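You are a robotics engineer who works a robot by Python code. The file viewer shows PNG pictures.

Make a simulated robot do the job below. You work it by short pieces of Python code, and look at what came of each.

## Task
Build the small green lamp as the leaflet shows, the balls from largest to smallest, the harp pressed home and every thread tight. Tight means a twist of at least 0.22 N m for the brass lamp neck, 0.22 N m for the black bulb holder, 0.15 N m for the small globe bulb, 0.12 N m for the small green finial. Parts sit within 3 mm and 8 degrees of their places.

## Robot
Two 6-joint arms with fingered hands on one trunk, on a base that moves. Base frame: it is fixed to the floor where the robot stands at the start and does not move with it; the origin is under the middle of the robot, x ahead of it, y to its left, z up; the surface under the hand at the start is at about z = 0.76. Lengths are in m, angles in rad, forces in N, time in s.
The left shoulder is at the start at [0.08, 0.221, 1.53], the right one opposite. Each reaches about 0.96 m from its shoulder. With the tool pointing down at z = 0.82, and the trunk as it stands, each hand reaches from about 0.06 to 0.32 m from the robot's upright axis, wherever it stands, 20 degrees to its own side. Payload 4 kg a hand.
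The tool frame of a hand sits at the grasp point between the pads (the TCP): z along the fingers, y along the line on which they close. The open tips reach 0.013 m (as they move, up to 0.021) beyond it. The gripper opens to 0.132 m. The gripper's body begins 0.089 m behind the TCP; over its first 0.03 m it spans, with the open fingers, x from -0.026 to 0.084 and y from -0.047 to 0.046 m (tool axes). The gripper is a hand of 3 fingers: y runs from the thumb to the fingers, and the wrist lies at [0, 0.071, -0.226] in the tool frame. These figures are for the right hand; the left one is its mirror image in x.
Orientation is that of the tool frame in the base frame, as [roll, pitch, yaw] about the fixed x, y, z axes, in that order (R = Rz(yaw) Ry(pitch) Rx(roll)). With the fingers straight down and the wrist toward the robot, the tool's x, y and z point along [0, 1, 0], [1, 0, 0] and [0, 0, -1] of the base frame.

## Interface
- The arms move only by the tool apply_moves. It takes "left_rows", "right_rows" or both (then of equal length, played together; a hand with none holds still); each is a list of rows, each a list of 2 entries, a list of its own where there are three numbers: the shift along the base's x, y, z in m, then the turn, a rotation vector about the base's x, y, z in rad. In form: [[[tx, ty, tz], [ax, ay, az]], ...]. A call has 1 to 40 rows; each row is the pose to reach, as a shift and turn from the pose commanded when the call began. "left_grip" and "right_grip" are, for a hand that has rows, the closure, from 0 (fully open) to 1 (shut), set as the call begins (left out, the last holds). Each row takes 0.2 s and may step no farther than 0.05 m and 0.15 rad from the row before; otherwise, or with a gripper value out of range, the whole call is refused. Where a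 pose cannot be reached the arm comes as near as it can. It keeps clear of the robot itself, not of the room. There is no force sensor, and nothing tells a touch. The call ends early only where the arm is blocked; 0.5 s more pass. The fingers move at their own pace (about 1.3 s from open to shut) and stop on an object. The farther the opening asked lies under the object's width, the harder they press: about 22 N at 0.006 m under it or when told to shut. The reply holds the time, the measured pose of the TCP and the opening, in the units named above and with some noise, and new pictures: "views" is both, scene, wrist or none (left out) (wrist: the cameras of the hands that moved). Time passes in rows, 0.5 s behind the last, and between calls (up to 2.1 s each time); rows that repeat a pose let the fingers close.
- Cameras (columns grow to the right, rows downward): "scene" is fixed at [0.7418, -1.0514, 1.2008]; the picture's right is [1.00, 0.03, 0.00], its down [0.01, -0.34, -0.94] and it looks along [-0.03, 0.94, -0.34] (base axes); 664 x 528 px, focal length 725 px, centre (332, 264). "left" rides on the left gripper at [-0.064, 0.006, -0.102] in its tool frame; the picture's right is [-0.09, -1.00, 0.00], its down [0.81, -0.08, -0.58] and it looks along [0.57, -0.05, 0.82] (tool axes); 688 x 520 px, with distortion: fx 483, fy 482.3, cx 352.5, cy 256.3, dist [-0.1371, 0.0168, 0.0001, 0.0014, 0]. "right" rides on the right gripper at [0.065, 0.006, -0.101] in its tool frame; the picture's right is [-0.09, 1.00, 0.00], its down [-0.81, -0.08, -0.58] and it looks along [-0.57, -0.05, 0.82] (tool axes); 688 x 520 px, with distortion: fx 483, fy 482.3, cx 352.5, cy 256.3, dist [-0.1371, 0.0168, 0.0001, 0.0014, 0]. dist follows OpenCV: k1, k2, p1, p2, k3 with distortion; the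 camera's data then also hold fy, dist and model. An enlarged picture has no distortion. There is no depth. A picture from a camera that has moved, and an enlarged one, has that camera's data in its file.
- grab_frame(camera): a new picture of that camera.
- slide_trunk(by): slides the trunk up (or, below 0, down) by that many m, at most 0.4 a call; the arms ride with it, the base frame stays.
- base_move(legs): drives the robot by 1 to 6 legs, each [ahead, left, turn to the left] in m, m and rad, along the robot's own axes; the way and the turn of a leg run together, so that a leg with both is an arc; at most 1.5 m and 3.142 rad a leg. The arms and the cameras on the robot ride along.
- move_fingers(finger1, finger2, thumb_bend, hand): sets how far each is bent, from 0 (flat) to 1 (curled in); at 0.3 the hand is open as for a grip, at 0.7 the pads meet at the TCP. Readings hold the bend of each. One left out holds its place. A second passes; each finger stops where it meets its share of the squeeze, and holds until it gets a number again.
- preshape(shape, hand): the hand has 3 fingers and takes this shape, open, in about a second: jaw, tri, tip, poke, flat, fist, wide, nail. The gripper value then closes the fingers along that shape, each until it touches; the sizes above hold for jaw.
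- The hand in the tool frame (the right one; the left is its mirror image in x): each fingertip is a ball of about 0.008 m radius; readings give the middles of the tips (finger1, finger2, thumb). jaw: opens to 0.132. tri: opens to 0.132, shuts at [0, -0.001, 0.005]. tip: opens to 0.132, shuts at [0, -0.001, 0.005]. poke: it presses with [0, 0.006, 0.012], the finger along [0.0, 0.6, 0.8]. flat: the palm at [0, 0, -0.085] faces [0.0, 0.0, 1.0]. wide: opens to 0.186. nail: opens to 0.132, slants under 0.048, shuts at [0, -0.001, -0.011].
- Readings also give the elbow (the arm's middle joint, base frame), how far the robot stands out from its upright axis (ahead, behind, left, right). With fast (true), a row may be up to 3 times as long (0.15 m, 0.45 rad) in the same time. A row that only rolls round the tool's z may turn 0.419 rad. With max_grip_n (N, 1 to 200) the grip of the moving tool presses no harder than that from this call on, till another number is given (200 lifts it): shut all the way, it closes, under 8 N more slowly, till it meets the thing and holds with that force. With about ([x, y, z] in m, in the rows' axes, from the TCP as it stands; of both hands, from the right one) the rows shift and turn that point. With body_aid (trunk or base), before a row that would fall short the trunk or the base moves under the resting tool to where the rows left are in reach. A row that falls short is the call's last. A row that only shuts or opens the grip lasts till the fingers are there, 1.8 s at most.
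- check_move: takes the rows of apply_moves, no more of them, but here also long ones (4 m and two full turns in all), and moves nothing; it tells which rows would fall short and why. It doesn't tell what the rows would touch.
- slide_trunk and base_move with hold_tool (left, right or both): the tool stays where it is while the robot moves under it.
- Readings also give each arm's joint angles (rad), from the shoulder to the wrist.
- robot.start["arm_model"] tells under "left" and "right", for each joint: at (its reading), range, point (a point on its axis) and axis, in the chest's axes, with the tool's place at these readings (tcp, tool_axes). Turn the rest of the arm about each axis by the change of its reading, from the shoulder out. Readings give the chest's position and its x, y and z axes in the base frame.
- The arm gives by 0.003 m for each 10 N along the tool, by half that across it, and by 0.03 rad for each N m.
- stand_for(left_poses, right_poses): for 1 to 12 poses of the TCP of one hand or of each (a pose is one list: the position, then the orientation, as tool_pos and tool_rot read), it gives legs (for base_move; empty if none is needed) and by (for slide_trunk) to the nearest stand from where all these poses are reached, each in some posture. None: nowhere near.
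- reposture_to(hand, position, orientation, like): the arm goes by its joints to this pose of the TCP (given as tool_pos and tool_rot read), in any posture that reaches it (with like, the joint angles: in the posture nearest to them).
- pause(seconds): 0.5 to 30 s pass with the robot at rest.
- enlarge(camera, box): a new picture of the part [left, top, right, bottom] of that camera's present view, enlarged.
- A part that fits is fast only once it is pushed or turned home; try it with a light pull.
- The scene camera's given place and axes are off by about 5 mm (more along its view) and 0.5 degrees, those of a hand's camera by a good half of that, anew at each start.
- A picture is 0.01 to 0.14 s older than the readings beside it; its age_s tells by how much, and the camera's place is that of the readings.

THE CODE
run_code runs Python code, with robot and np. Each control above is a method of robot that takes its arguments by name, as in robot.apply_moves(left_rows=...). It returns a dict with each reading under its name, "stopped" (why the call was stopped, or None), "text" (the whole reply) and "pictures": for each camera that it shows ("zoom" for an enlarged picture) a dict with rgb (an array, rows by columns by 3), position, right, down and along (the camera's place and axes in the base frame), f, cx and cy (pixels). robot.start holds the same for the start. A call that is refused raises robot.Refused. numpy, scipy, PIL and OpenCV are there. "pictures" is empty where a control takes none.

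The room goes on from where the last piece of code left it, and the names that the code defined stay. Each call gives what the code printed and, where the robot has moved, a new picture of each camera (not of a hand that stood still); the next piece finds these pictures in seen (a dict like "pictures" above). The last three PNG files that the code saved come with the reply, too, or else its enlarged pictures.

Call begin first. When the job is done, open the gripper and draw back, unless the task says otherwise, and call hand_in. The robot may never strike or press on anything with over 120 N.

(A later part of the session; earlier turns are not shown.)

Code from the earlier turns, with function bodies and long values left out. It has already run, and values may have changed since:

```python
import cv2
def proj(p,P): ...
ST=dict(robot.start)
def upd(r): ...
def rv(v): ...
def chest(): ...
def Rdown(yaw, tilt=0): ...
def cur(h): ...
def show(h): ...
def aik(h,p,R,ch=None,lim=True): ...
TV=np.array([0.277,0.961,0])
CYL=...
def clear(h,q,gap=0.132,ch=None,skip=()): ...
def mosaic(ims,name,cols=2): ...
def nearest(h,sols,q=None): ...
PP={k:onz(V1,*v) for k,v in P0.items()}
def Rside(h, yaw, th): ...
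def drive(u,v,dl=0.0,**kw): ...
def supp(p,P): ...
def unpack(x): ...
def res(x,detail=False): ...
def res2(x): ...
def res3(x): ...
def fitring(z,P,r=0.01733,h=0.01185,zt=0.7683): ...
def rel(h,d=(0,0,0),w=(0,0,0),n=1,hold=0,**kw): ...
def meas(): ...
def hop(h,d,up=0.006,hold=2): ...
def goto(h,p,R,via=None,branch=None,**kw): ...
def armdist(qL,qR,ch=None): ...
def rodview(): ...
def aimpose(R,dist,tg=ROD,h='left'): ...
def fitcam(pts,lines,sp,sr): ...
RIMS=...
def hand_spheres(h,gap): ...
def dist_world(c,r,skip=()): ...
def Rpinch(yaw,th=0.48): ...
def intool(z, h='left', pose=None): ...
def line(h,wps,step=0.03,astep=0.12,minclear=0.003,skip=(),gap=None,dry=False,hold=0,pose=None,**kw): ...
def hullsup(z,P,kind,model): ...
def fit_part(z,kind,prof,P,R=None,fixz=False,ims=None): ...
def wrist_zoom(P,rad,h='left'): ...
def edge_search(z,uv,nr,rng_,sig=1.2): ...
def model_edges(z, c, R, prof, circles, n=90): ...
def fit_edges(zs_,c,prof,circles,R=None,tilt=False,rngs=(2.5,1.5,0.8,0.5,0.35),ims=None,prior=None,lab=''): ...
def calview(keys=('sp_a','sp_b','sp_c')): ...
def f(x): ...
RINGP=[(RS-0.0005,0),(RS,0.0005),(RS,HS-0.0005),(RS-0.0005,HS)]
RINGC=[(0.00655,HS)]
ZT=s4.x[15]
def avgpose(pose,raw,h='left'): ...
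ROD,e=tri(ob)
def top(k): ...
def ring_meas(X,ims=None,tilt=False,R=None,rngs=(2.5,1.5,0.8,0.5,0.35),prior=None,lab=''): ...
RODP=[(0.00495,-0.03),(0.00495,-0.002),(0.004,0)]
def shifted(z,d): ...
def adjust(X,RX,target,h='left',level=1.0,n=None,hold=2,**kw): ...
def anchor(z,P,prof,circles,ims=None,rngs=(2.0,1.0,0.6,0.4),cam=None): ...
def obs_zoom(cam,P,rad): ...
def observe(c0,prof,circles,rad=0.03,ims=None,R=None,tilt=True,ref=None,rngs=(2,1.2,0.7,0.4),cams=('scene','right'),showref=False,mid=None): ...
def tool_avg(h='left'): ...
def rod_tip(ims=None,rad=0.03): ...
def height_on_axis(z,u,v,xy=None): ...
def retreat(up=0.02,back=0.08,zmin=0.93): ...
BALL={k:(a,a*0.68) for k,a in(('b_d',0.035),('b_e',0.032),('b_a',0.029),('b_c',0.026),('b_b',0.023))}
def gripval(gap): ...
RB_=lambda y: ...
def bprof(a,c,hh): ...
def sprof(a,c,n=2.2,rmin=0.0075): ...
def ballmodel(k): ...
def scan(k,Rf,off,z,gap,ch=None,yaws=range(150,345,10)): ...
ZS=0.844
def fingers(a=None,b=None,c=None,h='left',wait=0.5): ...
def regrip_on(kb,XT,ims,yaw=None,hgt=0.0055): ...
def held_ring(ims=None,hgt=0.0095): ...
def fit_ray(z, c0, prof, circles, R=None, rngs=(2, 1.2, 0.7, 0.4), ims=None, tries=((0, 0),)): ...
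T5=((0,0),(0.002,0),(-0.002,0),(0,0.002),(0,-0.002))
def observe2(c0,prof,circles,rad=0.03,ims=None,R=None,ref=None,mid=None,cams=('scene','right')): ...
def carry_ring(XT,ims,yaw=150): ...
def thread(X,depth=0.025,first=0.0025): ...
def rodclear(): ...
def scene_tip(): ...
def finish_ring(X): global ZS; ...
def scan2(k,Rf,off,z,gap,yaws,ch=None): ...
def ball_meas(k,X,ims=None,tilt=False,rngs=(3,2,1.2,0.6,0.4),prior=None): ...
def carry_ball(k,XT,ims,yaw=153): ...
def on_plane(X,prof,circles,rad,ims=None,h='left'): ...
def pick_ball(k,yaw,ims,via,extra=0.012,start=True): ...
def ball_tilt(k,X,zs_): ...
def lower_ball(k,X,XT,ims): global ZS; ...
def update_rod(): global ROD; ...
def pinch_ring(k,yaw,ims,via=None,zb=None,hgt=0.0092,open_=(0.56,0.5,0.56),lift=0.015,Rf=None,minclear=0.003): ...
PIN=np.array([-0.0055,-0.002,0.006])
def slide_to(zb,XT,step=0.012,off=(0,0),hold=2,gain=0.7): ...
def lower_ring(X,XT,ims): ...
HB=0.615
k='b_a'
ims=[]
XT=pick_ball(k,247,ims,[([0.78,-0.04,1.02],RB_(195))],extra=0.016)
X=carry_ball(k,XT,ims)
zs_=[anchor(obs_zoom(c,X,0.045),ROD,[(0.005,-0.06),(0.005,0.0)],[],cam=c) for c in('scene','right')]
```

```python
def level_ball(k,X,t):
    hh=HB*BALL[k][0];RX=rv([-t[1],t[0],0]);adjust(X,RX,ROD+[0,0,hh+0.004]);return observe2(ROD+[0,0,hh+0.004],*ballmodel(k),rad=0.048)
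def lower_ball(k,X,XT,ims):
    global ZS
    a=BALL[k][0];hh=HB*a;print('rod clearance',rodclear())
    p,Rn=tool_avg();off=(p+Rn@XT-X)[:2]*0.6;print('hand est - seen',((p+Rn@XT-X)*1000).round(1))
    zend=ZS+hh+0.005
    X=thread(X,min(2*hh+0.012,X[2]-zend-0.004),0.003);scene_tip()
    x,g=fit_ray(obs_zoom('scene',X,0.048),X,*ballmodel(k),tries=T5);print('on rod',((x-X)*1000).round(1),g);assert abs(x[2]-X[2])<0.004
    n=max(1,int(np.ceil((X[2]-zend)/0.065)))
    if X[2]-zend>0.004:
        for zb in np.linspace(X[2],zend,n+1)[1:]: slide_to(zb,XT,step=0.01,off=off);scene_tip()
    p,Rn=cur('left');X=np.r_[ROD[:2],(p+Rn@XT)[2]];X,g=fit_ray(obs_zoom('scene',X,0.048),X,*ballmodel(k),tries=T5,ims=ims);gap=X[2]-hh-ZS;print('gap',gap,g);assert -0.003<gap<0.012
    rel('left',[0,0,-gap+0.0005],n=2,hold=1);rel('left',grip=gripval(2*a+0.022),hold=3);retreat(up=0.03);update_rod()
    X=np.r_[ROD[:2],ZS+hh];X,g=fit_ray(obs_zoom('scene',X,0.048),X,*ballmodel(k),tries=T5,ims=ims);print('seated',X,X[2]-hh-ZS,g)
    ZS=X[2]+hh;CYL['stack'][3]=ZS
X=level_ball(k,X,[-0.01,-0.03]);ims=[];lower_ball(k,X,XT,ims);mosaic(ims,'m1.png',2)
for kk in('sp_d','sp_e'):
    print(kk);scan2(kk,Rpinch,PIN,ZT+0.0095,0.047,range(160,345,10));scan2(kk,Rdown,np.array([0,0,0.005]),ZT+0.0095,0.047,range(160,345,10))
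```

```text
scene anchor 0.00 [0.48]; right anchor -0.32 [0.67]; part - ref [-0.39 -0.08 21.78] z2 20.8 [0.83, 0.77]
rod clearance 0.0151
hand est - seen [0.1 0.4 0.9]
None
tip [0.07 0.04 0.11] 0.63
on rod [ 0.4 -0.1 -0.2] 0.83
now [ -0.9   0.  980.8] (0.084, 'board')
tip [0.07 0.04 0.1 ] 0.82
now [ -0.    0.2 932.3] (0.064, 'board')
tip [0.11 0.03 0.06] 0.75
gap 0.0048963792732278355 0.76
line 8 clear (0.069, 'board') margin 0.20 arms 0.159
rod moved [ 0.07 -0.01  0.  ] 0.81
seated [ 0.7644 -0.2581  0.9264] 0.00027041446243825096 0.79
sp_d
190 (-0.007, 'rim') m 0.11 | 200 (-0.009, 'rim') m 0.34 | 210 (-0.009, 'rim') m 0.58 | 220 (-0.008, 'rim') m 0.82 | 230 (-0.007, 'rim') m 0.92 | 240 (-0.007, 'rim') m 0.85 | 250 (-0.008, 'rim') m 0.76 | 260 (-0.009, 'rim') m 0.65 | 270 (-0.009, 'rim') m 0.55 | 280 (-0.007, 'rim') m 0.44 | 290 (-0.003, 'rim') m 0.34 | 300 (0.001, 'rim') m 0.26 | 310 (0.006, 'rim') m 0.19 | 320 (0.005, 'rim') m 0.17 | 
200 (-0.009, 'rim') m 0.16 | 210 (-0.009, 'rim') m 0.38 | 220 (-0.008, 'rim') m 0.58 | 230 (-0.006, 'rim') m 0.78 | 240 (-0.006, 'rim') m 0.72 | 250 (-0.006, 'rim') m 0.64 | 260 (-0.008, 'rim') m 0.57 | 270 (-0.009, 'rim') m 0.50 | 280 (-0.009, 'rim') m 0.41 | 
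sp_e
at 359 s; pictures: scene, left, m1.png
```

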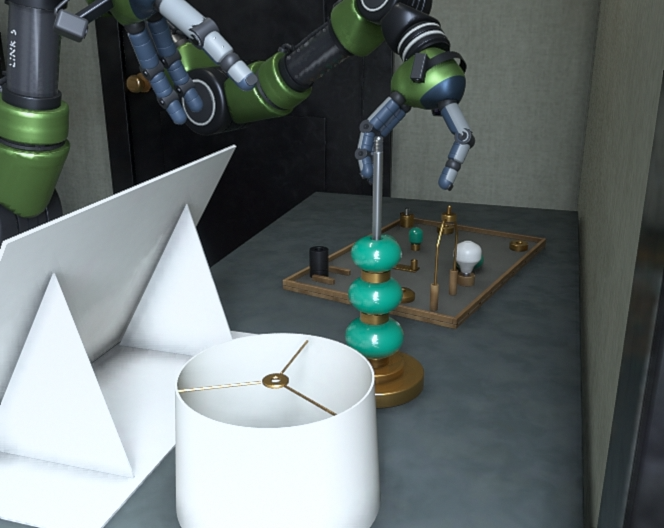

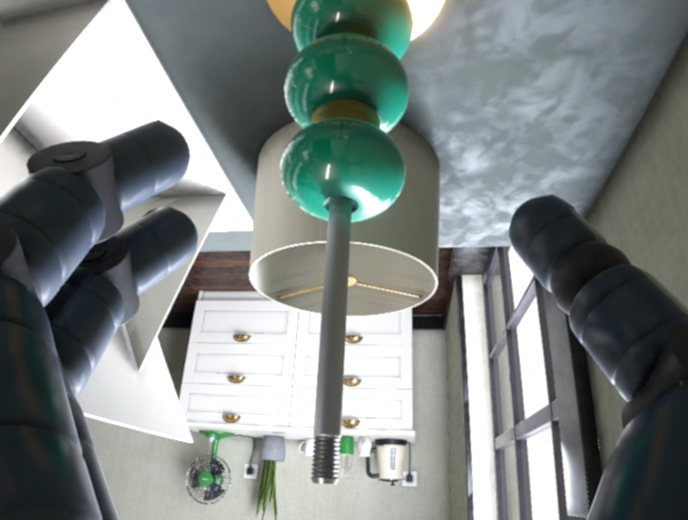

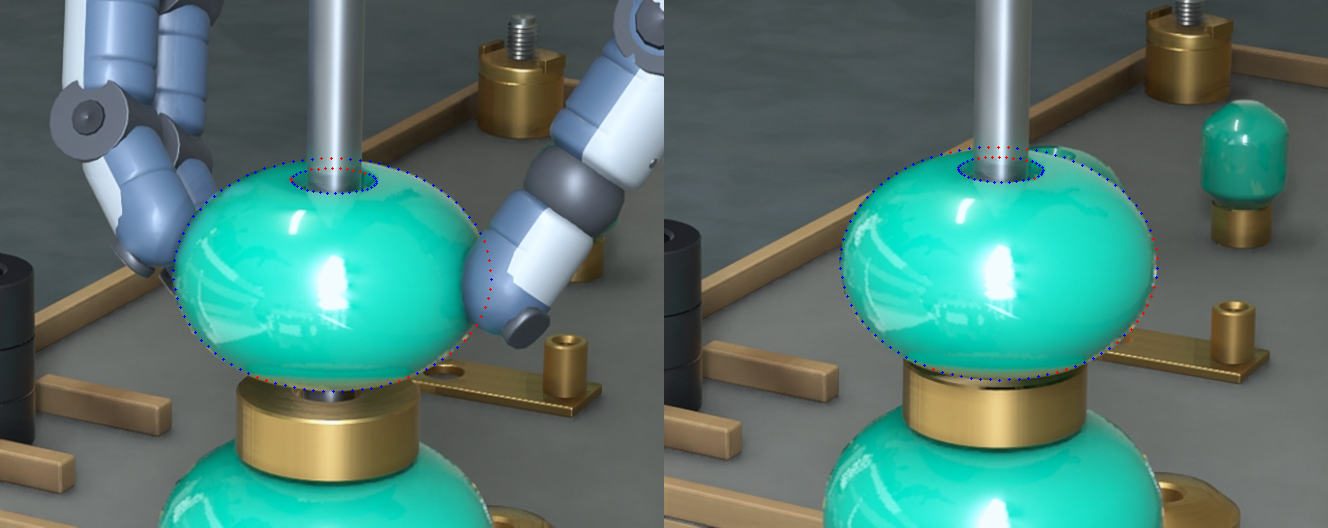

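```python
k='sp_d';R=Rpinch(np.radians(316));X=np.r_[PP[k][:2],ZT];tgt=X+[0,0,0.0092]-R@PIN
line('left',[([0.80,-0.04,1.02],Rpinch(np.radians(190))),([0.88,0.2,0.95],Rpinch(np.radians(250))),(tgt+[0,0,0.06],Rpinch(np.radians(300))),(tgt+[0,0,0.04],R)],hold=1,max_grip_n=10,grip=0.6)
fingers(0.56,0.52,0.56);ims=[]
X,_=ring_meas(X,ims,rngs=(4,2.5,1.5,0.8,0.5,0.35))
pic=intool(robot.grab_frame(camera='left')['pictures']['left'],'left',cur('left'));im=pic['rgb'].copy()
for a,e,w in RIMS[:4]:
    for t in np.linspace(0,1,60):
        P=a+(e-a)*t
        if (P-pic['position'])@pic['along']>0.08:
            uv=proj(pic,P)
            if np.abs(uv).max()<900: cv2.circle(im,(int(uv[0]),int(uv[1])),2,(255,0,0),-1)
mosaic(ims+[im],'m1.png',2)
```

```text
line 28 clear (0.025, 'neck2') margin 0.06 arms 0.210
tips [[-11.8, 30.5, 5.6], [12.2, 37.0, 5.0], [-0.6, -33.0, 3.4]] [0.56, 0.52, 0.56]
ring [0.9207 0.35   0.7671] [0. 0. 1.] [0.95]
at 367 s; pictures: scene, left, m1.png
```

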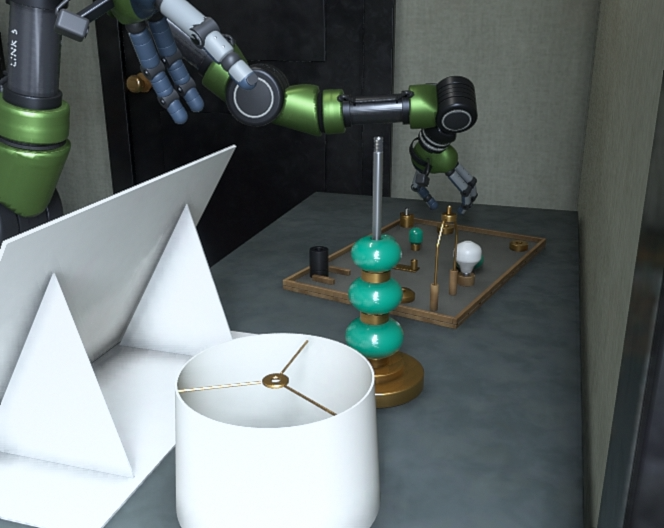

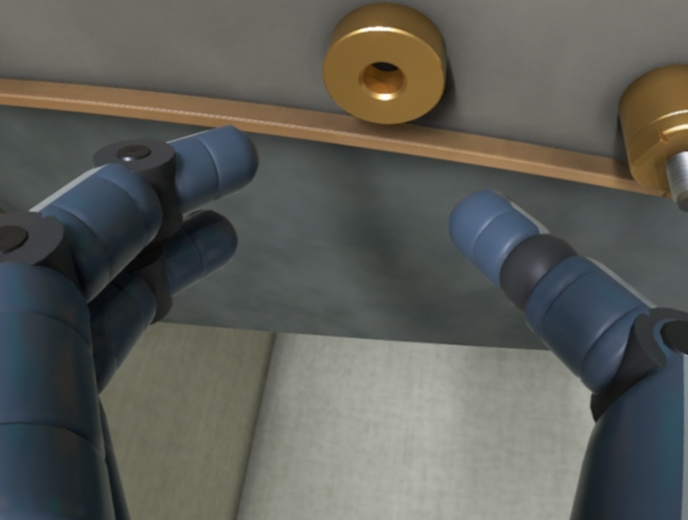

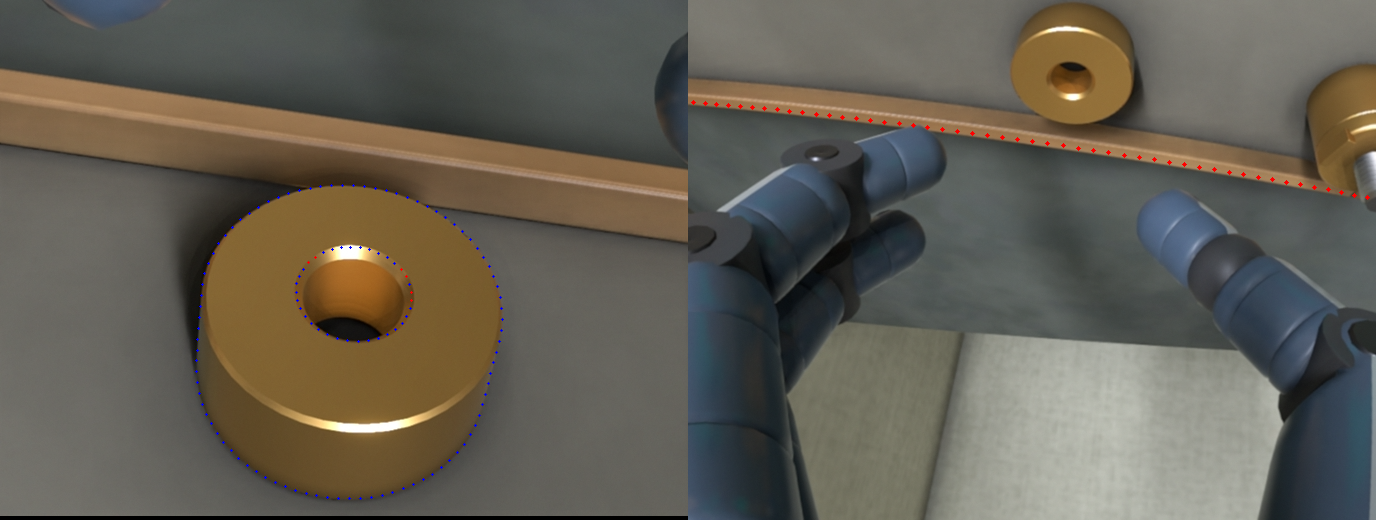

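```python
PP[k][:2]=X[:2];tgt=X*[1,1,0]+[0,0,ZT+0.0092]-R@PIN
q=nearest('left',aik('left',tgt,R));print(clear('left',q,0.047,skip=(k,'table')),clear('left',q,0.047,skip=(k,'table','rim')))
def pinch_down(k,R,X,ims,hgt=0.0092,lift=0.015):
    tgt=np.r_[X[:2],ZT+hgt]-R@PIN
    line('left',[(tgt+[0,0,0.016],R)],step=0.015,hold=2,skip=(k,))
    X,_=ring_meas(X,rngs=(4,2.5,1.5,0.8,0.5,0.35));p,Rn=cur('left');d=X+[0,0,hgt]-Rn@PIN-p;print('d',d*1000);assert np.linalg.norm(d[:2])<0.005 and abs(X[2]-ZT)<0.003
    rel('left',d,n=2,hold=2)
    X,_=ring_meas(X,ims);p,Rn=cur('left');d=X+[0,0,hgt]-Rn@PIN-p;print('err',d*1000)
    if np.abs(d).max()>0.0009: rel('left',d,hold=2);X,_=ring_meas(X);p,Rn=cur('left');print('err',(X+[0,0,hgt]-Rn@PIN-p)*1000)
    fingers(0.72,None,0.72,wait=0.5)
    rel('left',[0,0,lift],n=4,hold=1);print((np.array(ST['left_fingertips'])*1000).round(1).tolist())
    XT,RT=held_ring(ims,0.011);print('in tool',XT);assert np.linalg.norm(XT-[-0.01,-0.002,0.017])<0.008;del CYL[k];return XT,RT
ims=[];XT,RT=pinch_down(k,R,X,ims);mosaic(ims,'m1.png',2)
```

```text
(0.008, 'rim') (0.014, 'neck')
line 2 clear (0.017, 'rim') margin 0.09 arms 0.312
ring [0.9215 0.3505 0.7672] [-0. -0.  1.] [1.0]
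d [ -0.9414   1.2798 -15.7226]
ring [0.9217 0.3499 0.7674] [-0. -0.  1.] [0.98]
err [ 1.5546 -1.9342 -1.3123]
ring [0.9213 0.3498 0.7678] [-0. -0.  1.] [0.97]
err [-0.3433 -0.5259 -1.5133]
tips [[-11.9, 19.3, 5.8], [12.2, 37.0, 5.0], [0.1, -26.0, 6.2]] [0.63, 0.52, 0.61]
[[-12.1, 19.1, 5.8], [12.2, 37.0, 5.0], [-0.4, -27.0, 7.3]]
ring [0.9213 0.3509 0.7763] [-0.  0.  1.] [0.6]
ring [0.9213 0.35   0.7766] [-0.0335  0.0544  0.998 ] [0.96]
in tool [-0.0111 -0.0036  0.0167]
at 374 s; pictures: scene, left, m1.png
```

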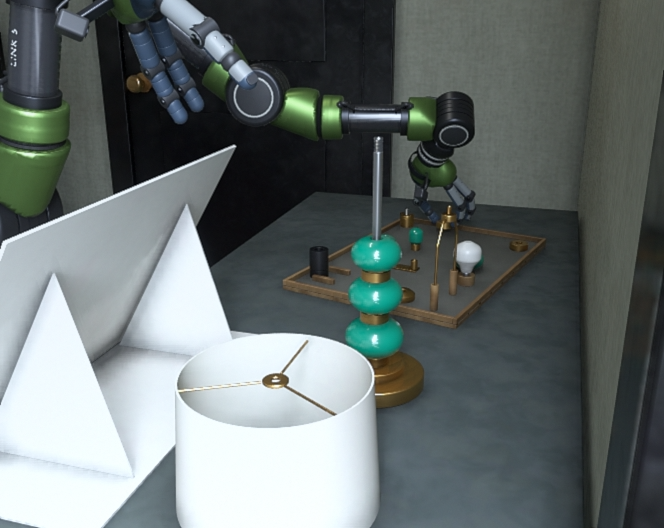

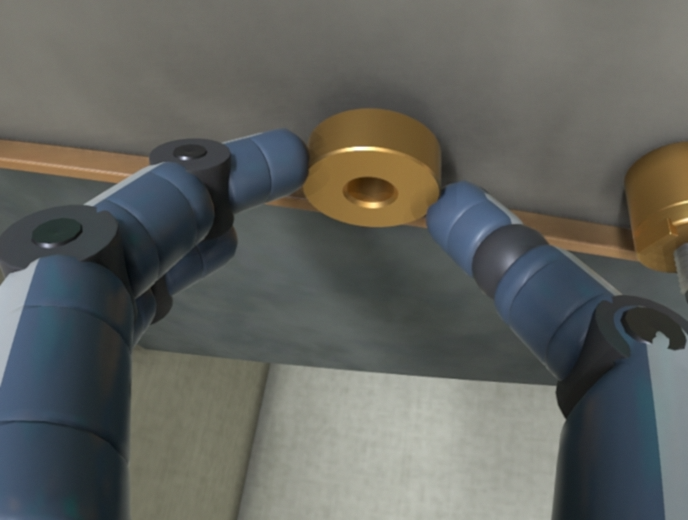

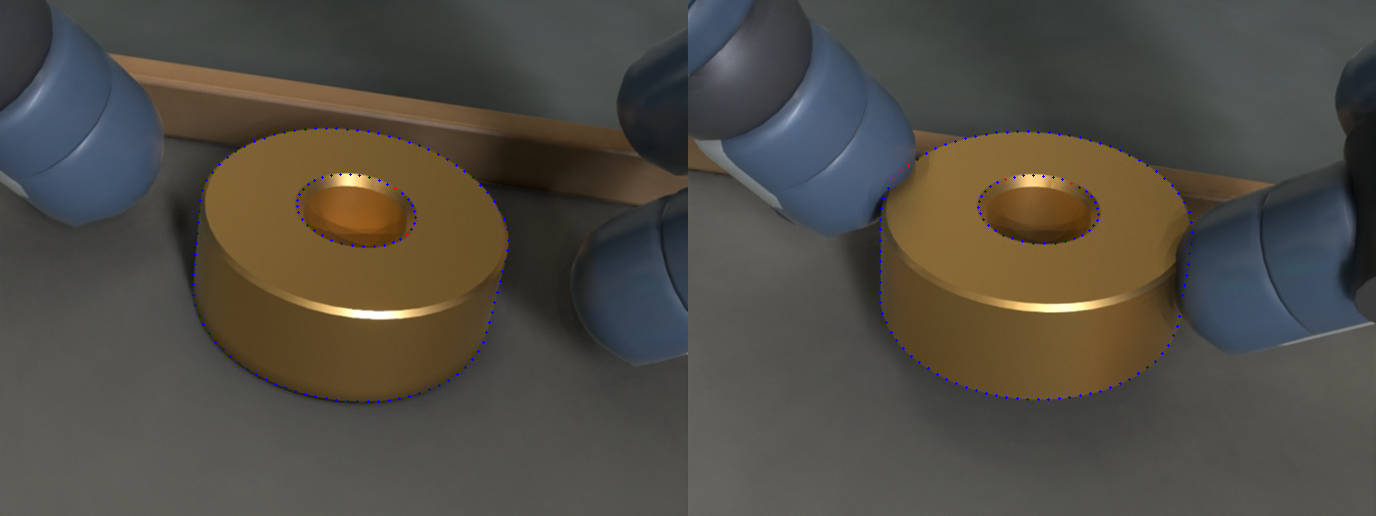

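```python
PIN2=np.array([-0.006,0.002,0.006])
def regrip_on(kb,XT,ims,yaw=None,hgt=0.0055,via=None):
    p,Rn=cur('left');R=Rn if yaw is None else Rpinch(np.radians(yaw));top_=np.r_[PP[kb][:2],ZT+1.25*BALL[kb][0]]
    tgt=top_-R@XT;zc=max(p[2]+0.04,tgt[2]+0.04)
    line('left',(via or [(np.r_[p[:2],zc],Rn)])+[(np.r_[tgt[:2],zc],R),(tgt+[0,0,0.008],R)],step=0.025,hold=2,skip=(kb,))
    p,Rn=tool_avg();d=top_+[0,0,0.0003]-(p+Rn@XT);print('d',d*1000);rel('left',d,n=3,hold=1)
    fingers(0.55,0.5,0.55,wait=0)
    p,Rn=cur('left');X,_=ring_meas(p+Rn@XT,rngs=(4,2.5,1.5,0.8,0.5,0.35));d=X+[0,0,hgt]-Rn@PIN2-p;print('d',d*1000);assert np.linalg.norm(d)<0.014
    rel('left',d,n=2,hold=2);X,_=ring_meas(X,ims);p,Rn=cur('left');d=X+[0,0,hgt]-Rn@PIN2-p;print('err',d*1000)
    if np.abs(d).max()>0.0012: rel('left',d,hold=2)
    fingers(0.72,None,0.72,wait=0.5)
    rel('left',[0,0,0.015],n=4,hold=1);print((np.array(ST['left_fingertips'])*1000).round(1).tolist())
    return held_ring(ims,hgt+0.001)
p,Rn=cur('left');ims=[]
XT,RT=regrip_on('b_b',XT,ims,yaw=255,via=[(p+[-0.003,-0.005,0.02],Rn),(p+[-0.01,-0.02,0.05],Rpinch(np.radians(295)))]);print(XT);mosaic(ims,'m1.png',2)
```

```text
line 14 clear (0.025, 'fin') margin 0.06 arms 0.312
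d [  0.5064  -0.4027 -11.4243]
tips [[-13.5, 32.6, 5.3], [11.6, 41.0, 5.3], [-0.5, -35.1, 3.8]] [0.55, 0.5, 0.55]
ring [0.7957 0.2307 0.797 ] [-0. -0.  1.] [0.9]
d [-0.0599  5.6682 -4.764 ]
ring [0.7976 0.2313 0.796 ] [-0. -0.  1.] [0.91]
err [ 0.3955  0.3598 -0.1789]
tips [[-12.0, 25.7, 7.2], [11.6, 41.0, 5.3], [0.5, -19.6, 6.1]] [0.59, 0.5, 0.66]
[[-12.0, 25.7, 7.2], [11.6, 41.0, 5.3], [0.5, -19.6, 6.1]]
ring [0.7952 0.2276 0.8093] [-0. -0.  1.] [0.76]
ring [0.7954 0.2277 0.8093] [-0.0081 -0.02    0.9998] [0.88]
[-0.008   0.0035  0.0125]
at 383 s; pictures: scene, left, m1.png
```

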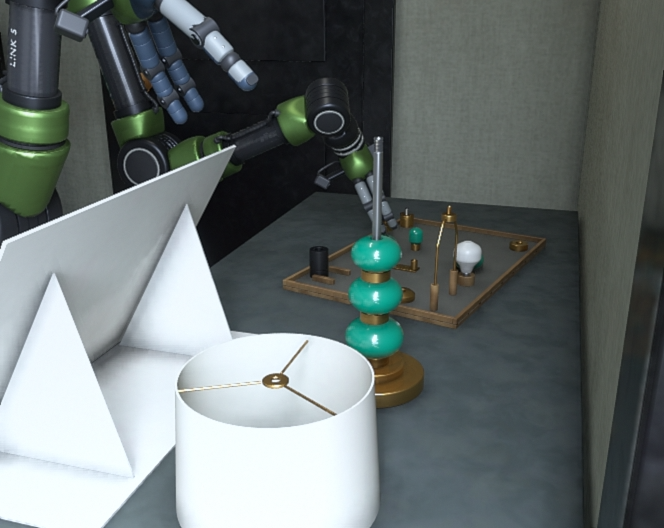

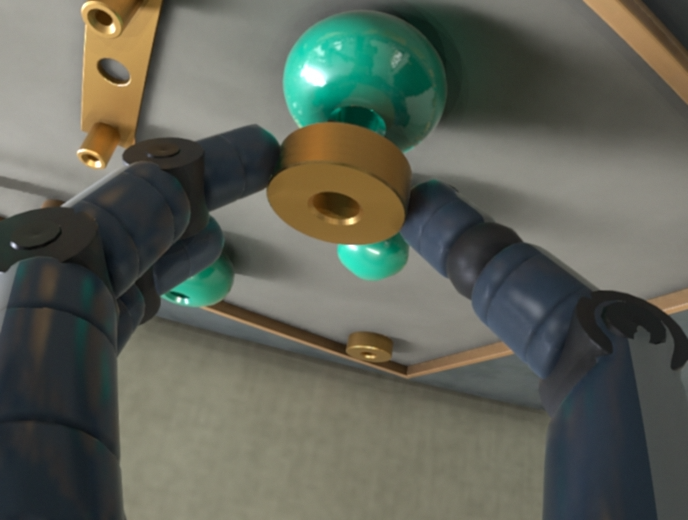

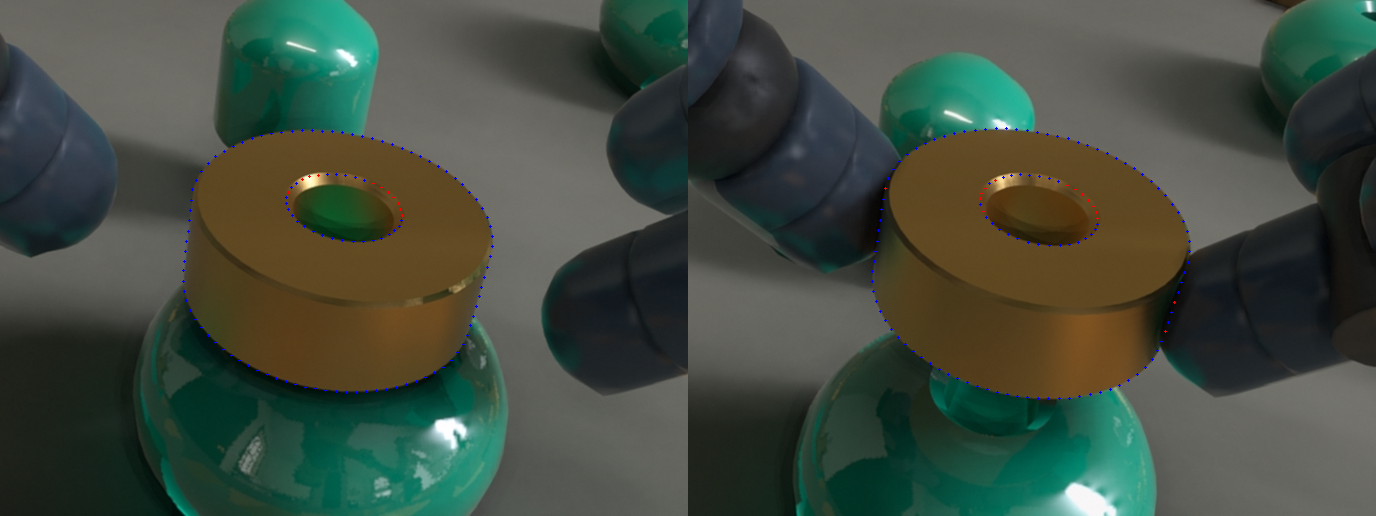

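```python
def carry_ring(XT,ims,yaw=150):
    p,Rn=cur('left');R=Rpinch(np.radians(yaw));tgt=ROD+[0,0,0.010]-R@XT
    line('left',[(np.r_[p[:2],p[2]+0.04],Rn),(np.r_[p[:2],0.93],Rpinch(np.radians(215))),([0.80,0.03,1.05],Rpinch(np.radians(190))),(tgt+[0,0.06,0.015],R),(tgt,R)],step=0.03,astep=0.1,hold=2,minclear=-0.01)
    p,Rn=cur('left');X,RX=ring_meas(p+Rn@XT,tilt=True,rngs=(1.5,1.0,0.6,0.4,0.3));XT=Rn.T@(X-p)
    X=observe2(X,RINGP,[],R=RX);adjust(X,RX,ROD+[0,0,0.004])
    X=observe2(ROD+[0,0,0.004],RINGP,[],ims=ims)
    if np.linalg.norm((X-ROD)[:2])>0.0011: rel('left',ROD+[0,0,0.004]-X,hold=2);X=observe2(ROD+[0,0,0.004],RINGP,[])
    return X,XT
ims=[];X,XT=carry_ring(XT,ims);lower_ring(X,XT,ims);mosaic(ims,'m1.png',2)
scan2('b_c',lambda y:Rside('left',y,0.47),np.array([0,0,0.005]),ZT+0.015,0.066,range(160,260,10))
```

```text
line 28 clear (0.016, 'rod') margin 0.20 arms 0.145
ring [ 0.7667 -0.2581  1.0702] [-0.0245  0.0168  0.9996] [0.98]
scene anchor -0.00 [0.29]; right anchor 0.26 [0.32]; part - ref [ 1.71 -0.37 11.68] z2 11.3 [0.7, 0.76]
scene anchor 0.00 [0.41]; right anchor -0.47 [0.58]; part - ref [0.03 0.08 3.95] z2 3.4 [0.74, 0.71]
rod clearance 0.0143
None
ring [ 0.7635 -0.2562  1.0347] [-0.0005 -0.0004  1.    ] [0.9]
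now [ -0.7   0.3 991.4] (0.092, 'board')
tip [-0.03  0.02  0.05] 0.79
now [  1.    2.2 948. ] (0.073, 'board')
tip [0.01 0.01 0.04] 0.82
[ 0.7647 -0.2577  0.9479] 0.74
tips [[-12.6, 35.5, 6.3], [11.8, 44.9, 4.3], [0.1, -37.0, 3.7]] [0.53, 0.48, 0.53]
line 8 clear (0.078, 'board') margin 0.40 arms 0.151
seated at [ 0.7647 -0.2581  0.9445] 0.83
rod moved [-0.03 -0.03  0.  ] 0.82
190 (0.028, 'rim') m 0.22 | 200 (0.027, 'fin') m 0.49 | 210 (0.02, 'fin') m 0.75 | 220 (0.018, 'bulb') m 1.00 | 230 (0.013, 'bulb') m 0.95 | 240 (0.009, 'bulb') m 0.84 | 250 (0.003, 'bulb') m 0.73 |
at 400 s; pictures: scene, left, m1.png
```

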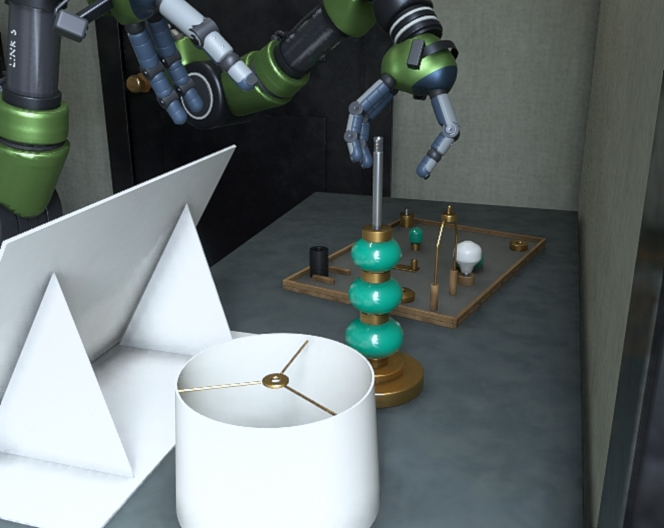

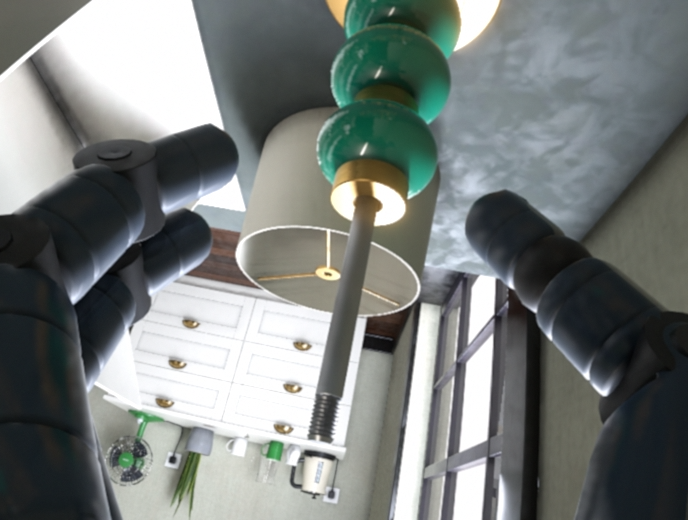

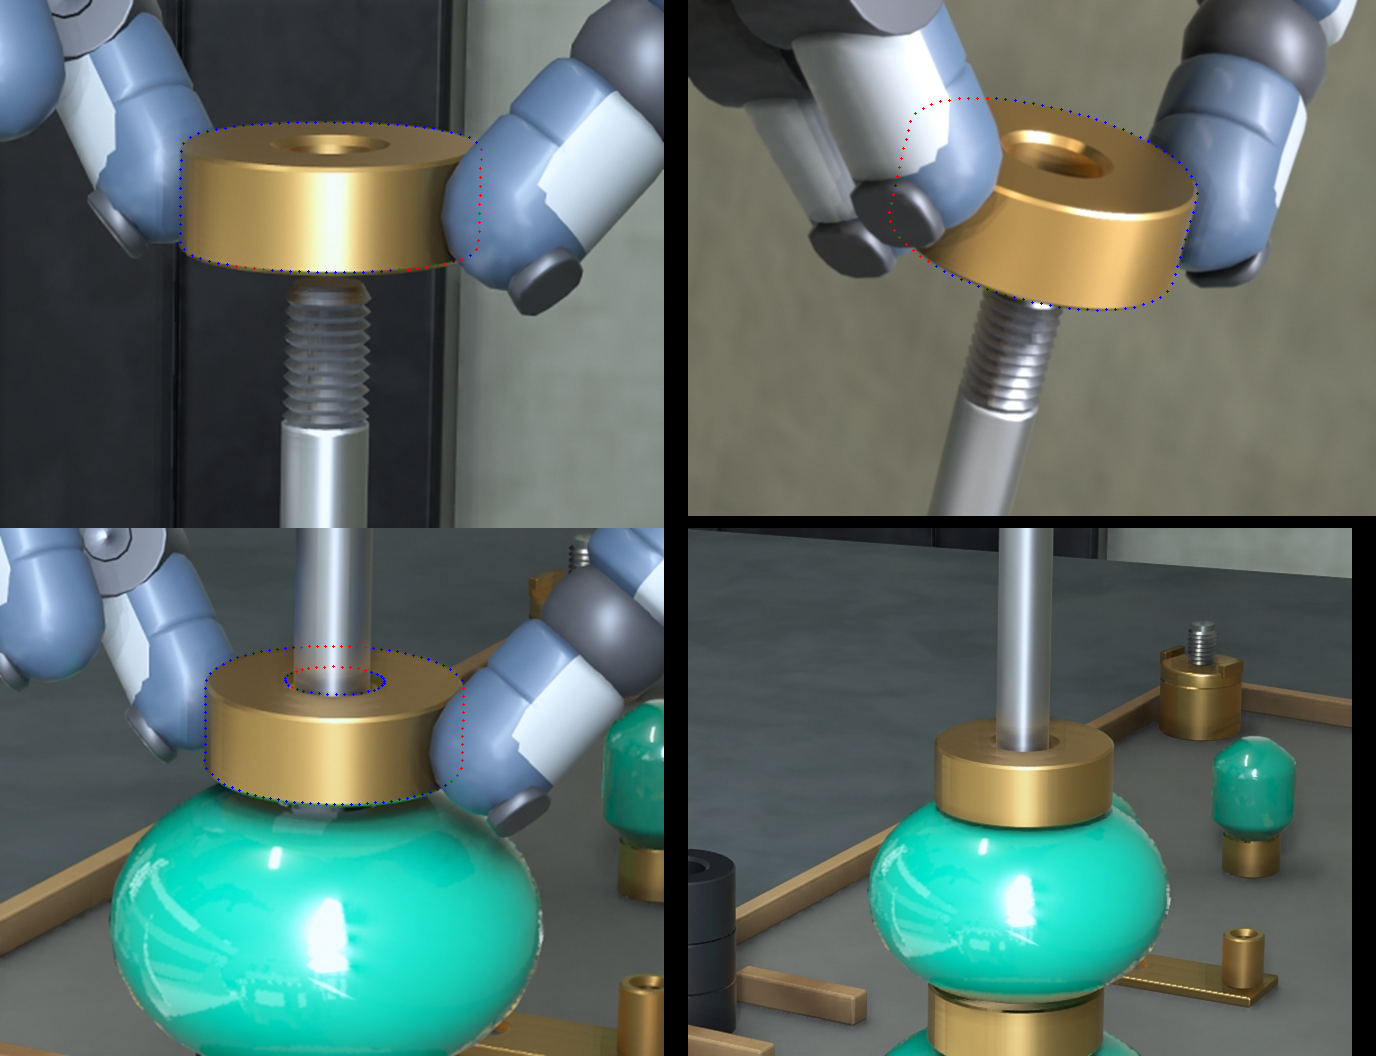

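```python
k='b_c';ims=[];XT=pick_ball(k,200,ims,[([0.80,-0.04,1.03],RB_(185))],extra=0.016);X=carry_ball(k,XT,ims)
zs_=[anchor(obs_zoom(c,X,0.04),ROD,[(0.005,-0.06),(0.005,0.0)],[],cam=c) for c in('scene','right')];t=ball_tilt(k,X,zs_)
mosaic(ims,'m1.png',2)
```

```text
line 17 clear (0.036, 'bulb') margin 0.41 arms 0.201
line 3 clear (0.032, 'bulb') margin 0.49 arms 0.312
0.0679
on plane [0.9357 0.1385 0.7829] 0.87
d [ -3.2789  -1.0322 -27.9383]
0.0438 [[-12.1, 30.5, 4.6], [11.7, 29.2, 5.0], [-0.1, -29.3, 3.3]]
ball [0.9354 0.1401 0.8036] [ 0.1387 -0.0904  0.9862] [0.63]
in tool [-0.0003  0.001   0.005 ]
line 23 clear (0.026, 'rod') margin 0.29 arms 0.143
scene anchor 0.06 [0.49]; right anchor 0.18 [0.63]; part - ref [-0.04  0.22 24.55] z2 24.1 [0.76, 0.67]
scene anchor 0.04 [0.48]; right anchor 0.12 [0.73]; part - ref [-0.27  1.06 20.03] z2 19.6 [0.78, 0.72]
scene anchor -0.03 [0.22]; right anchor 0.17 [0.42]; 0.83 0.64; 0.63 1.0; tilt [ 0.0193 -0.0185]
at 418 s; pictures: scene, left, m1.png
```

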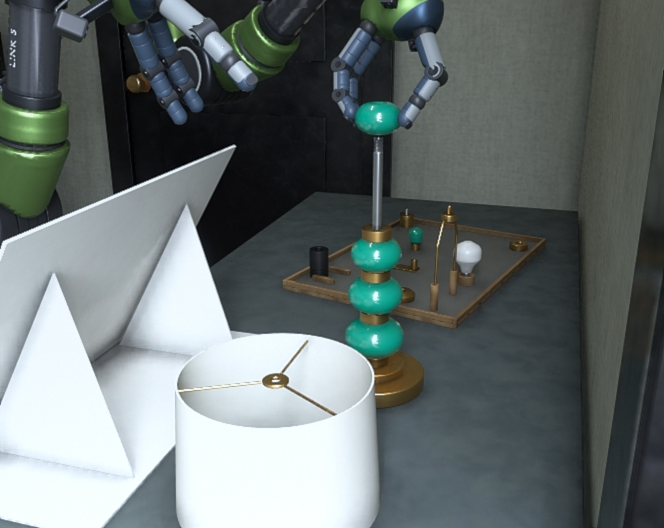

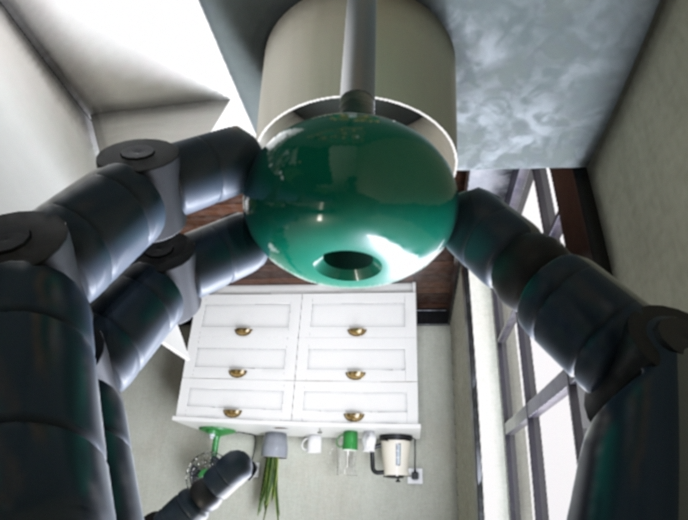

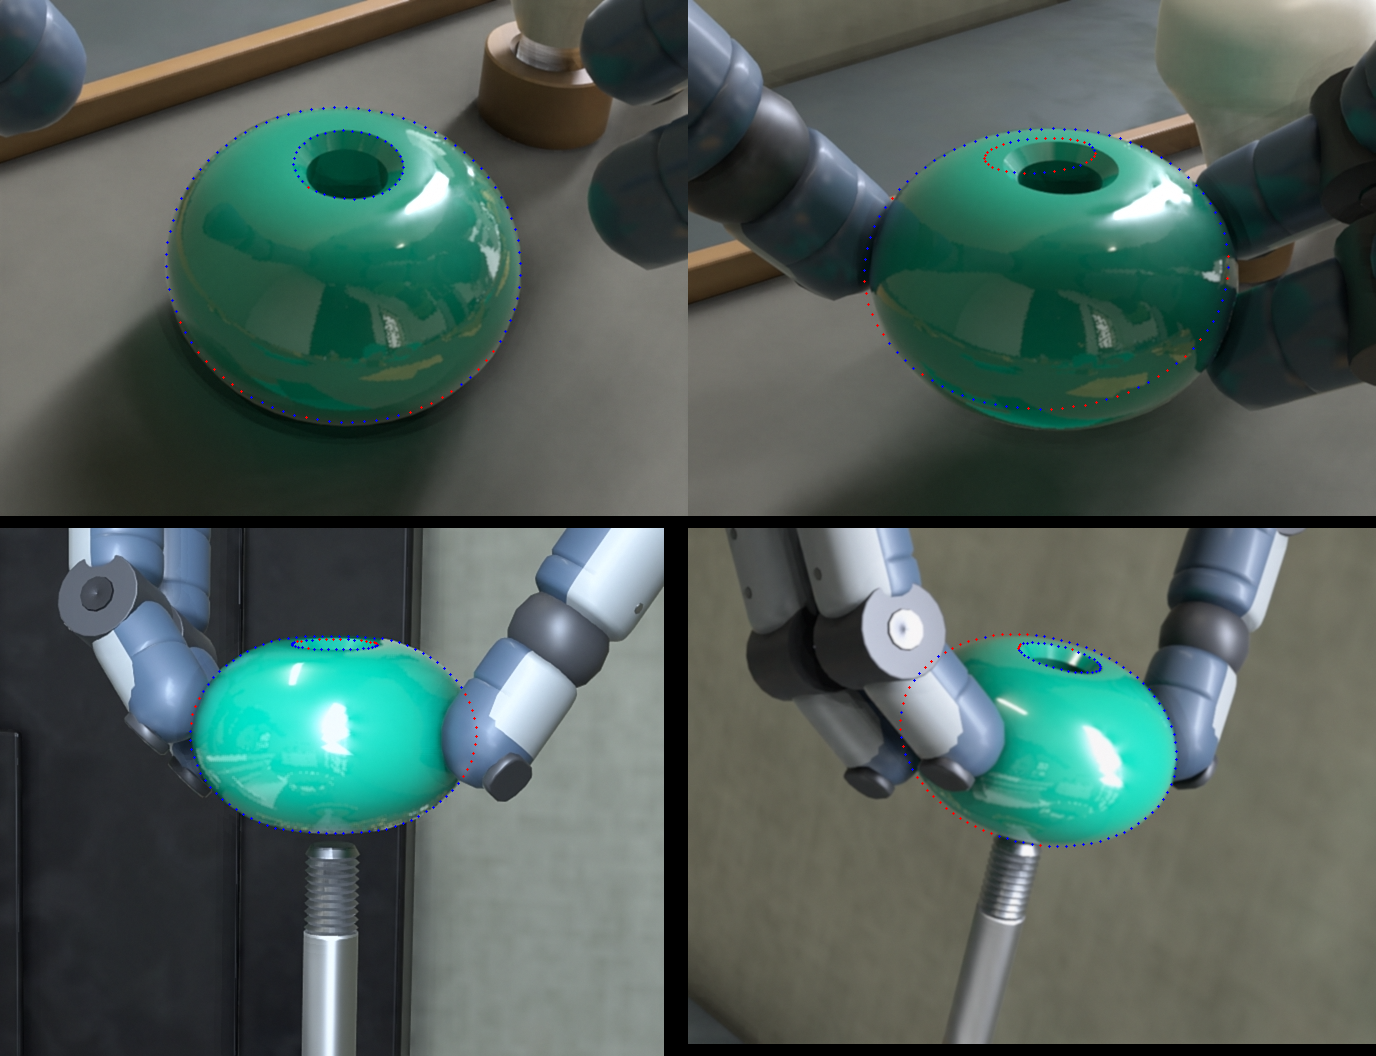

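```python
X=level_ball(k,X,[0.012,-0.018]);p,Rn=tool_avg();XT=Rn.T@(X-p);print(XT)
ims=[];lower_ball(k,X,XT,ims);mosaic(ims,'m1.png',2)
c,C=chest()
for dv in(0.1,0.2,0.3):
    ch=(c+TV*dv,C);print(dv);scan2('sp_e',Rpinch,PIN,ZT+0.0095,0.047,range(160,345,10),ch)
```

```text
scene anchor 0.05 [0.53]; right anchor 0.18 [0.7]; part - ref [-0.38  0.38 20.95] z2 20.6 [0.75, 0.81]
[-0.0009  0.0023  0.0054]
rod clearance 0.0119
hand est - seen [0. 0. 0.]
None
tip [0.02 0.02 0.05] 0.62
on rod [-0.7  0.3  1. ] 0.8
now [  0.4  -1.  976.8] (0.08, 'board')
tip [0.02 0.02 0.05] 0.81
gap 0.004101497307139601 0.75
line 8 clear (0.085, 'board') margin 0.21 arms 0.144
rod moved [-0.05 -0.19  0.  ] 0.82
seated [ 0.7652 -0.2583  0.9728] 0.00026311400897749415 0.83
0.1
200 (0.002, 'rim') m 0.46 | 210 (0.007, 'rim') m 0.56 | 220 (0.008, 'rim') m 0.59 | 230 (0.008, 'rim') m 0.58 | 240 (0.005, 'rim') m 0.50 | 250 (0.004, 'rim') m 0.31 | 
0.2
190 (-0.002, 'rim') m 0.50 | 200 (0.002, 'rim') m 0.60 | 210 (0.007, 'rim') m 0.64 | 220 (0.008, 'rim') m 0.64 | 230 (0.008, 'rim') m 0.59 | 240 (0.005, 'rim') m 0.47 | 
0.3
190 (-0.002, 'rim') m 0.45 | 200 (0.002, 'rim') m 0.52 | 210 (0.007, 'rim') m 0.53 | 220 (0.008, 'rim') m 0.48 | 230 (0.008, 'rim') m 0.32 |
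at 428 s; pictures: scene, left, m1.png
```

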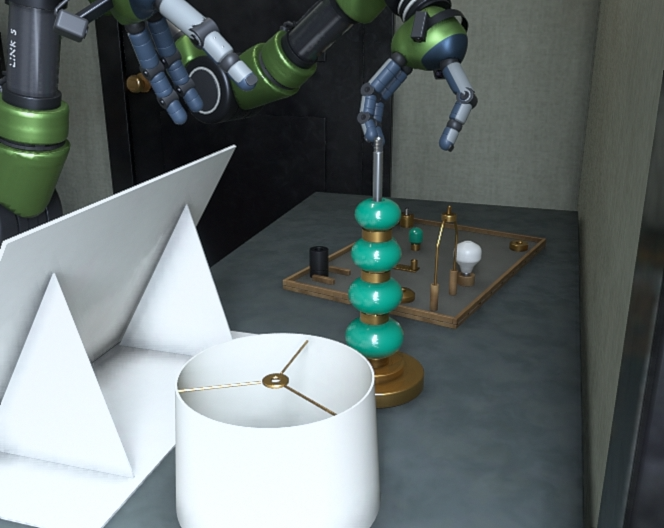

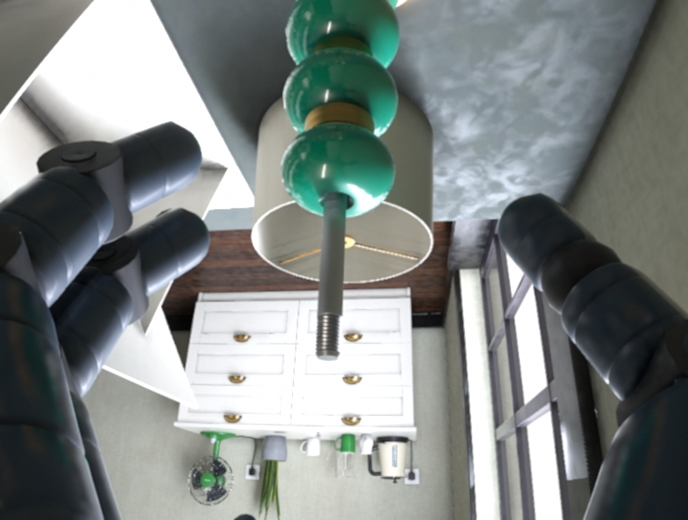

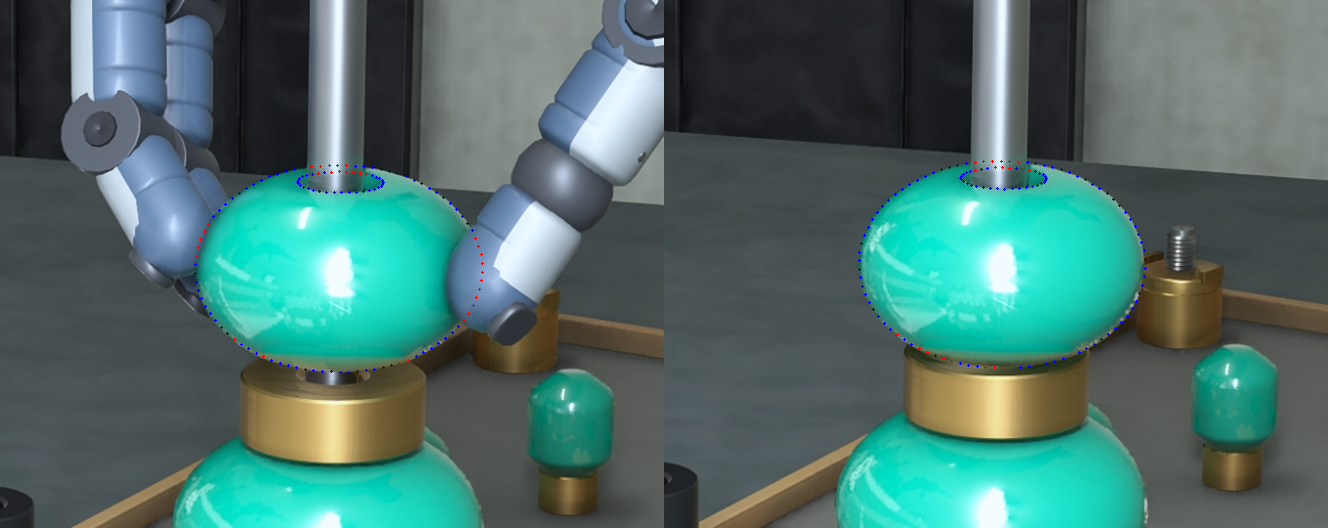

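```python
line('left',[([0.80,-0.06,1.06],RB_(185)),([0.86,0.05,0.98],Rpinch(np.radians(205)))],hold=1,grip=0.6)
c,C=chest()
for dv in np.linspace(0,0.16,5): print([clear(h,ST[h+'_joint angles'],ST[h+'_finger_gap'],(c+TV*dv,C)) for h in('left','right')])
r=drive(0.107,0.285);show('left');show('right')
```

```text
line 10 clear (0.079, 'harp') margin 0.31 arms 0.206
[(0.083, 'harp'), (0.041, 'board')]
[(0.094, 'harp'), (0.041, 'board')]
[(0.115, 'harp'), (0.041, 'board')]
[(0.143, 'harp'), (0.041, 'board')]
[(0.162, 'fin'), (0.041, 'board')]
stopped None u,v 0.11325639999999997 0.2816148 dl -0.004365501122853888
left pos [0.902  0.2003 0.983 ] rot [ 3.023 -0.468 -0.869] gap 0.0531 q [-0.073  0.548  0.     1.763 -0.295 -1.63  -2.065] t 432.7
right pos [ 0.6455 -0.1809  1.1135] rot [-2.826  0.479 -2.396] gap 0.1318 q [ 0.188  0.435  0.     2.443 -0.066 -1.794 -2.573] t 432.7
at 433 s; pictures: scene, right, left
```

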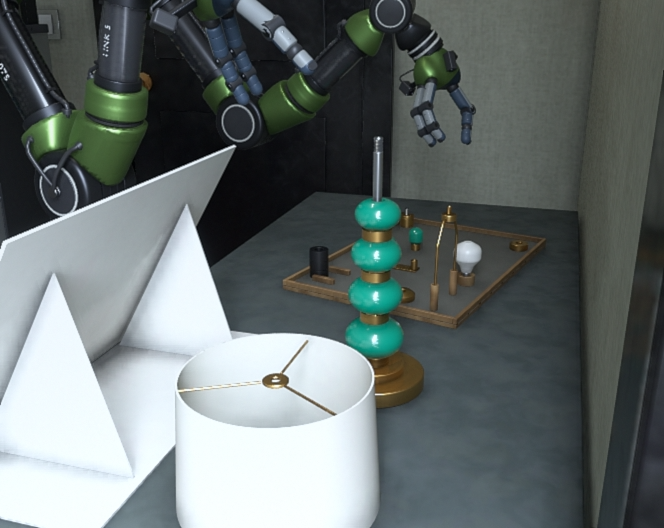

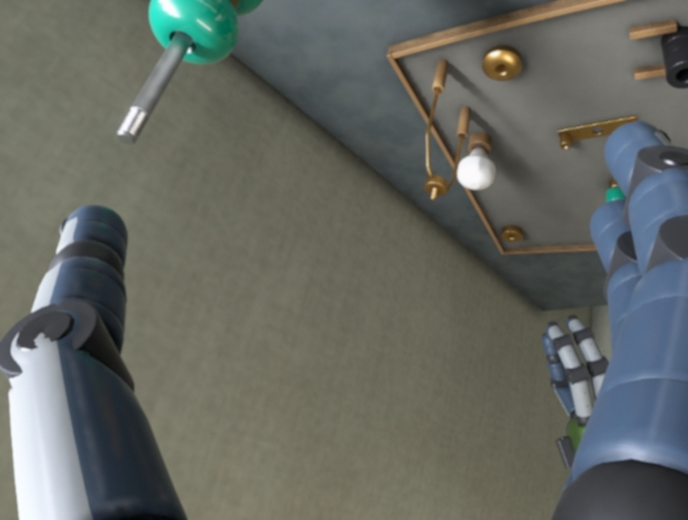

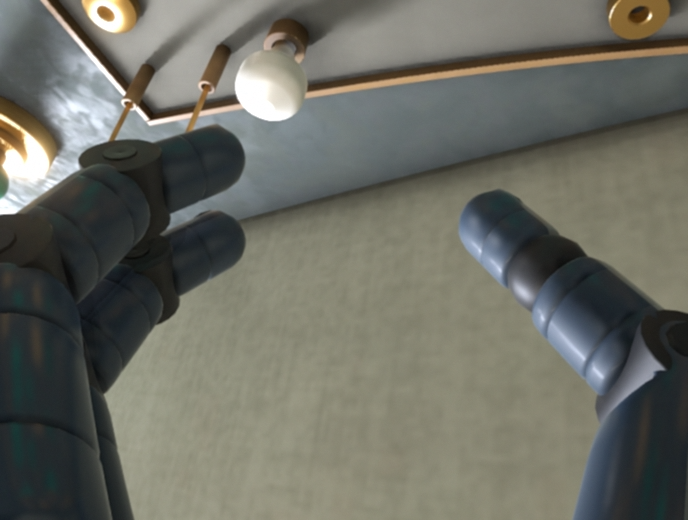

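```python
k='sp_e';R=Rpinch(np.radians(222));X=np.r_[PP[k][:2],ZT];tgt=X+[0,0,0.0092]-R@PIN
line('left',[(tgt+[-0.06,0,0.10],R),(tgt+[0,0,0.04],R)],hold=2,max_grip_n=10);show('left')
fingers(0.56,0.52,0.56);ims=[]
X,_=ring_meas(X,ims,rngs=(4,2.5,1.5,0.8,0.5,0.35));PP[k][:2]=X[:2]
q=nearest('left',aik('left',X*[1,1,0]+[0,0,ZT+0.0092]-R@PIN,R));cl=clear('left',q,0.047,skip=(k,'table'));print(q,cl,clear('left',q,0.047,skip=(k,'table','rim')));assert cl[0]>0.003
XT,RT=pinch_down(k,R,X,ims);mosaic(ims,'m1.png',2)
```

```text
line 8 clear (0.032, 'sp_e') margin 0.44 arms 0.312
left pos [1.044  0.2435 0.8253] rot [ 3.017 -0.464 -0.569] gap 0.0531 q [ 0.021  0.754  0.     0.906 -0.469 -1.098 -1.642] t 435.0
tips [[-12.1, 31.9, 5.1], [11.8, 37.6, 5.3], [0.2, -33.4, 4.3]] [0.56, 0.52, 0.56]
ring [1.0434 0.2461 0.7676] [ 0. -0.  1.] [0.94]
[ 0.0223  0.798   0.      0.6995 -0.5175 -0.956  -1.5544] (0.009, 'rim') (0.083, 'wall')
line 2 clear (0.018, 'rim') margin 0.74 arms 0.312
ring [1.0429 0.2459 0.7674] [-0.  0.  1.] [0.98]
d [ -0.952    0.2889 -15.0808]
ring [1.0442 0.2462 0.7681] [-0.  0.  1.] [0.98]
err [-1.5454  0.792  -1.1101]
ring [1.0431 0.2468 0.7684] [-0.  0.  1.] [0.98]
err [-0.6233  0.4756 -0.8926]
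tips [[-11.9, 17.9, 5.8], [11.8, 37.6, 5.3], [-0.6, -29.2, 6.3]] [0.64, 0.52, 0.6]
[[-11.3, 16.8, 5.5], [11.8, 37.6, 5.3], [-0.2, -29.9, 8.3]]
ring [1.0442 0.2474 0.7772] [0. 0. 1.] [0.6]
ring [1.0432 0.2476 0.7777] [0.0538 0.032  0.998 ] [0.93]
in tool [-0.0105 -0.0051  0.0181]
at 442 s; pictures: scene, left, m1.png
```

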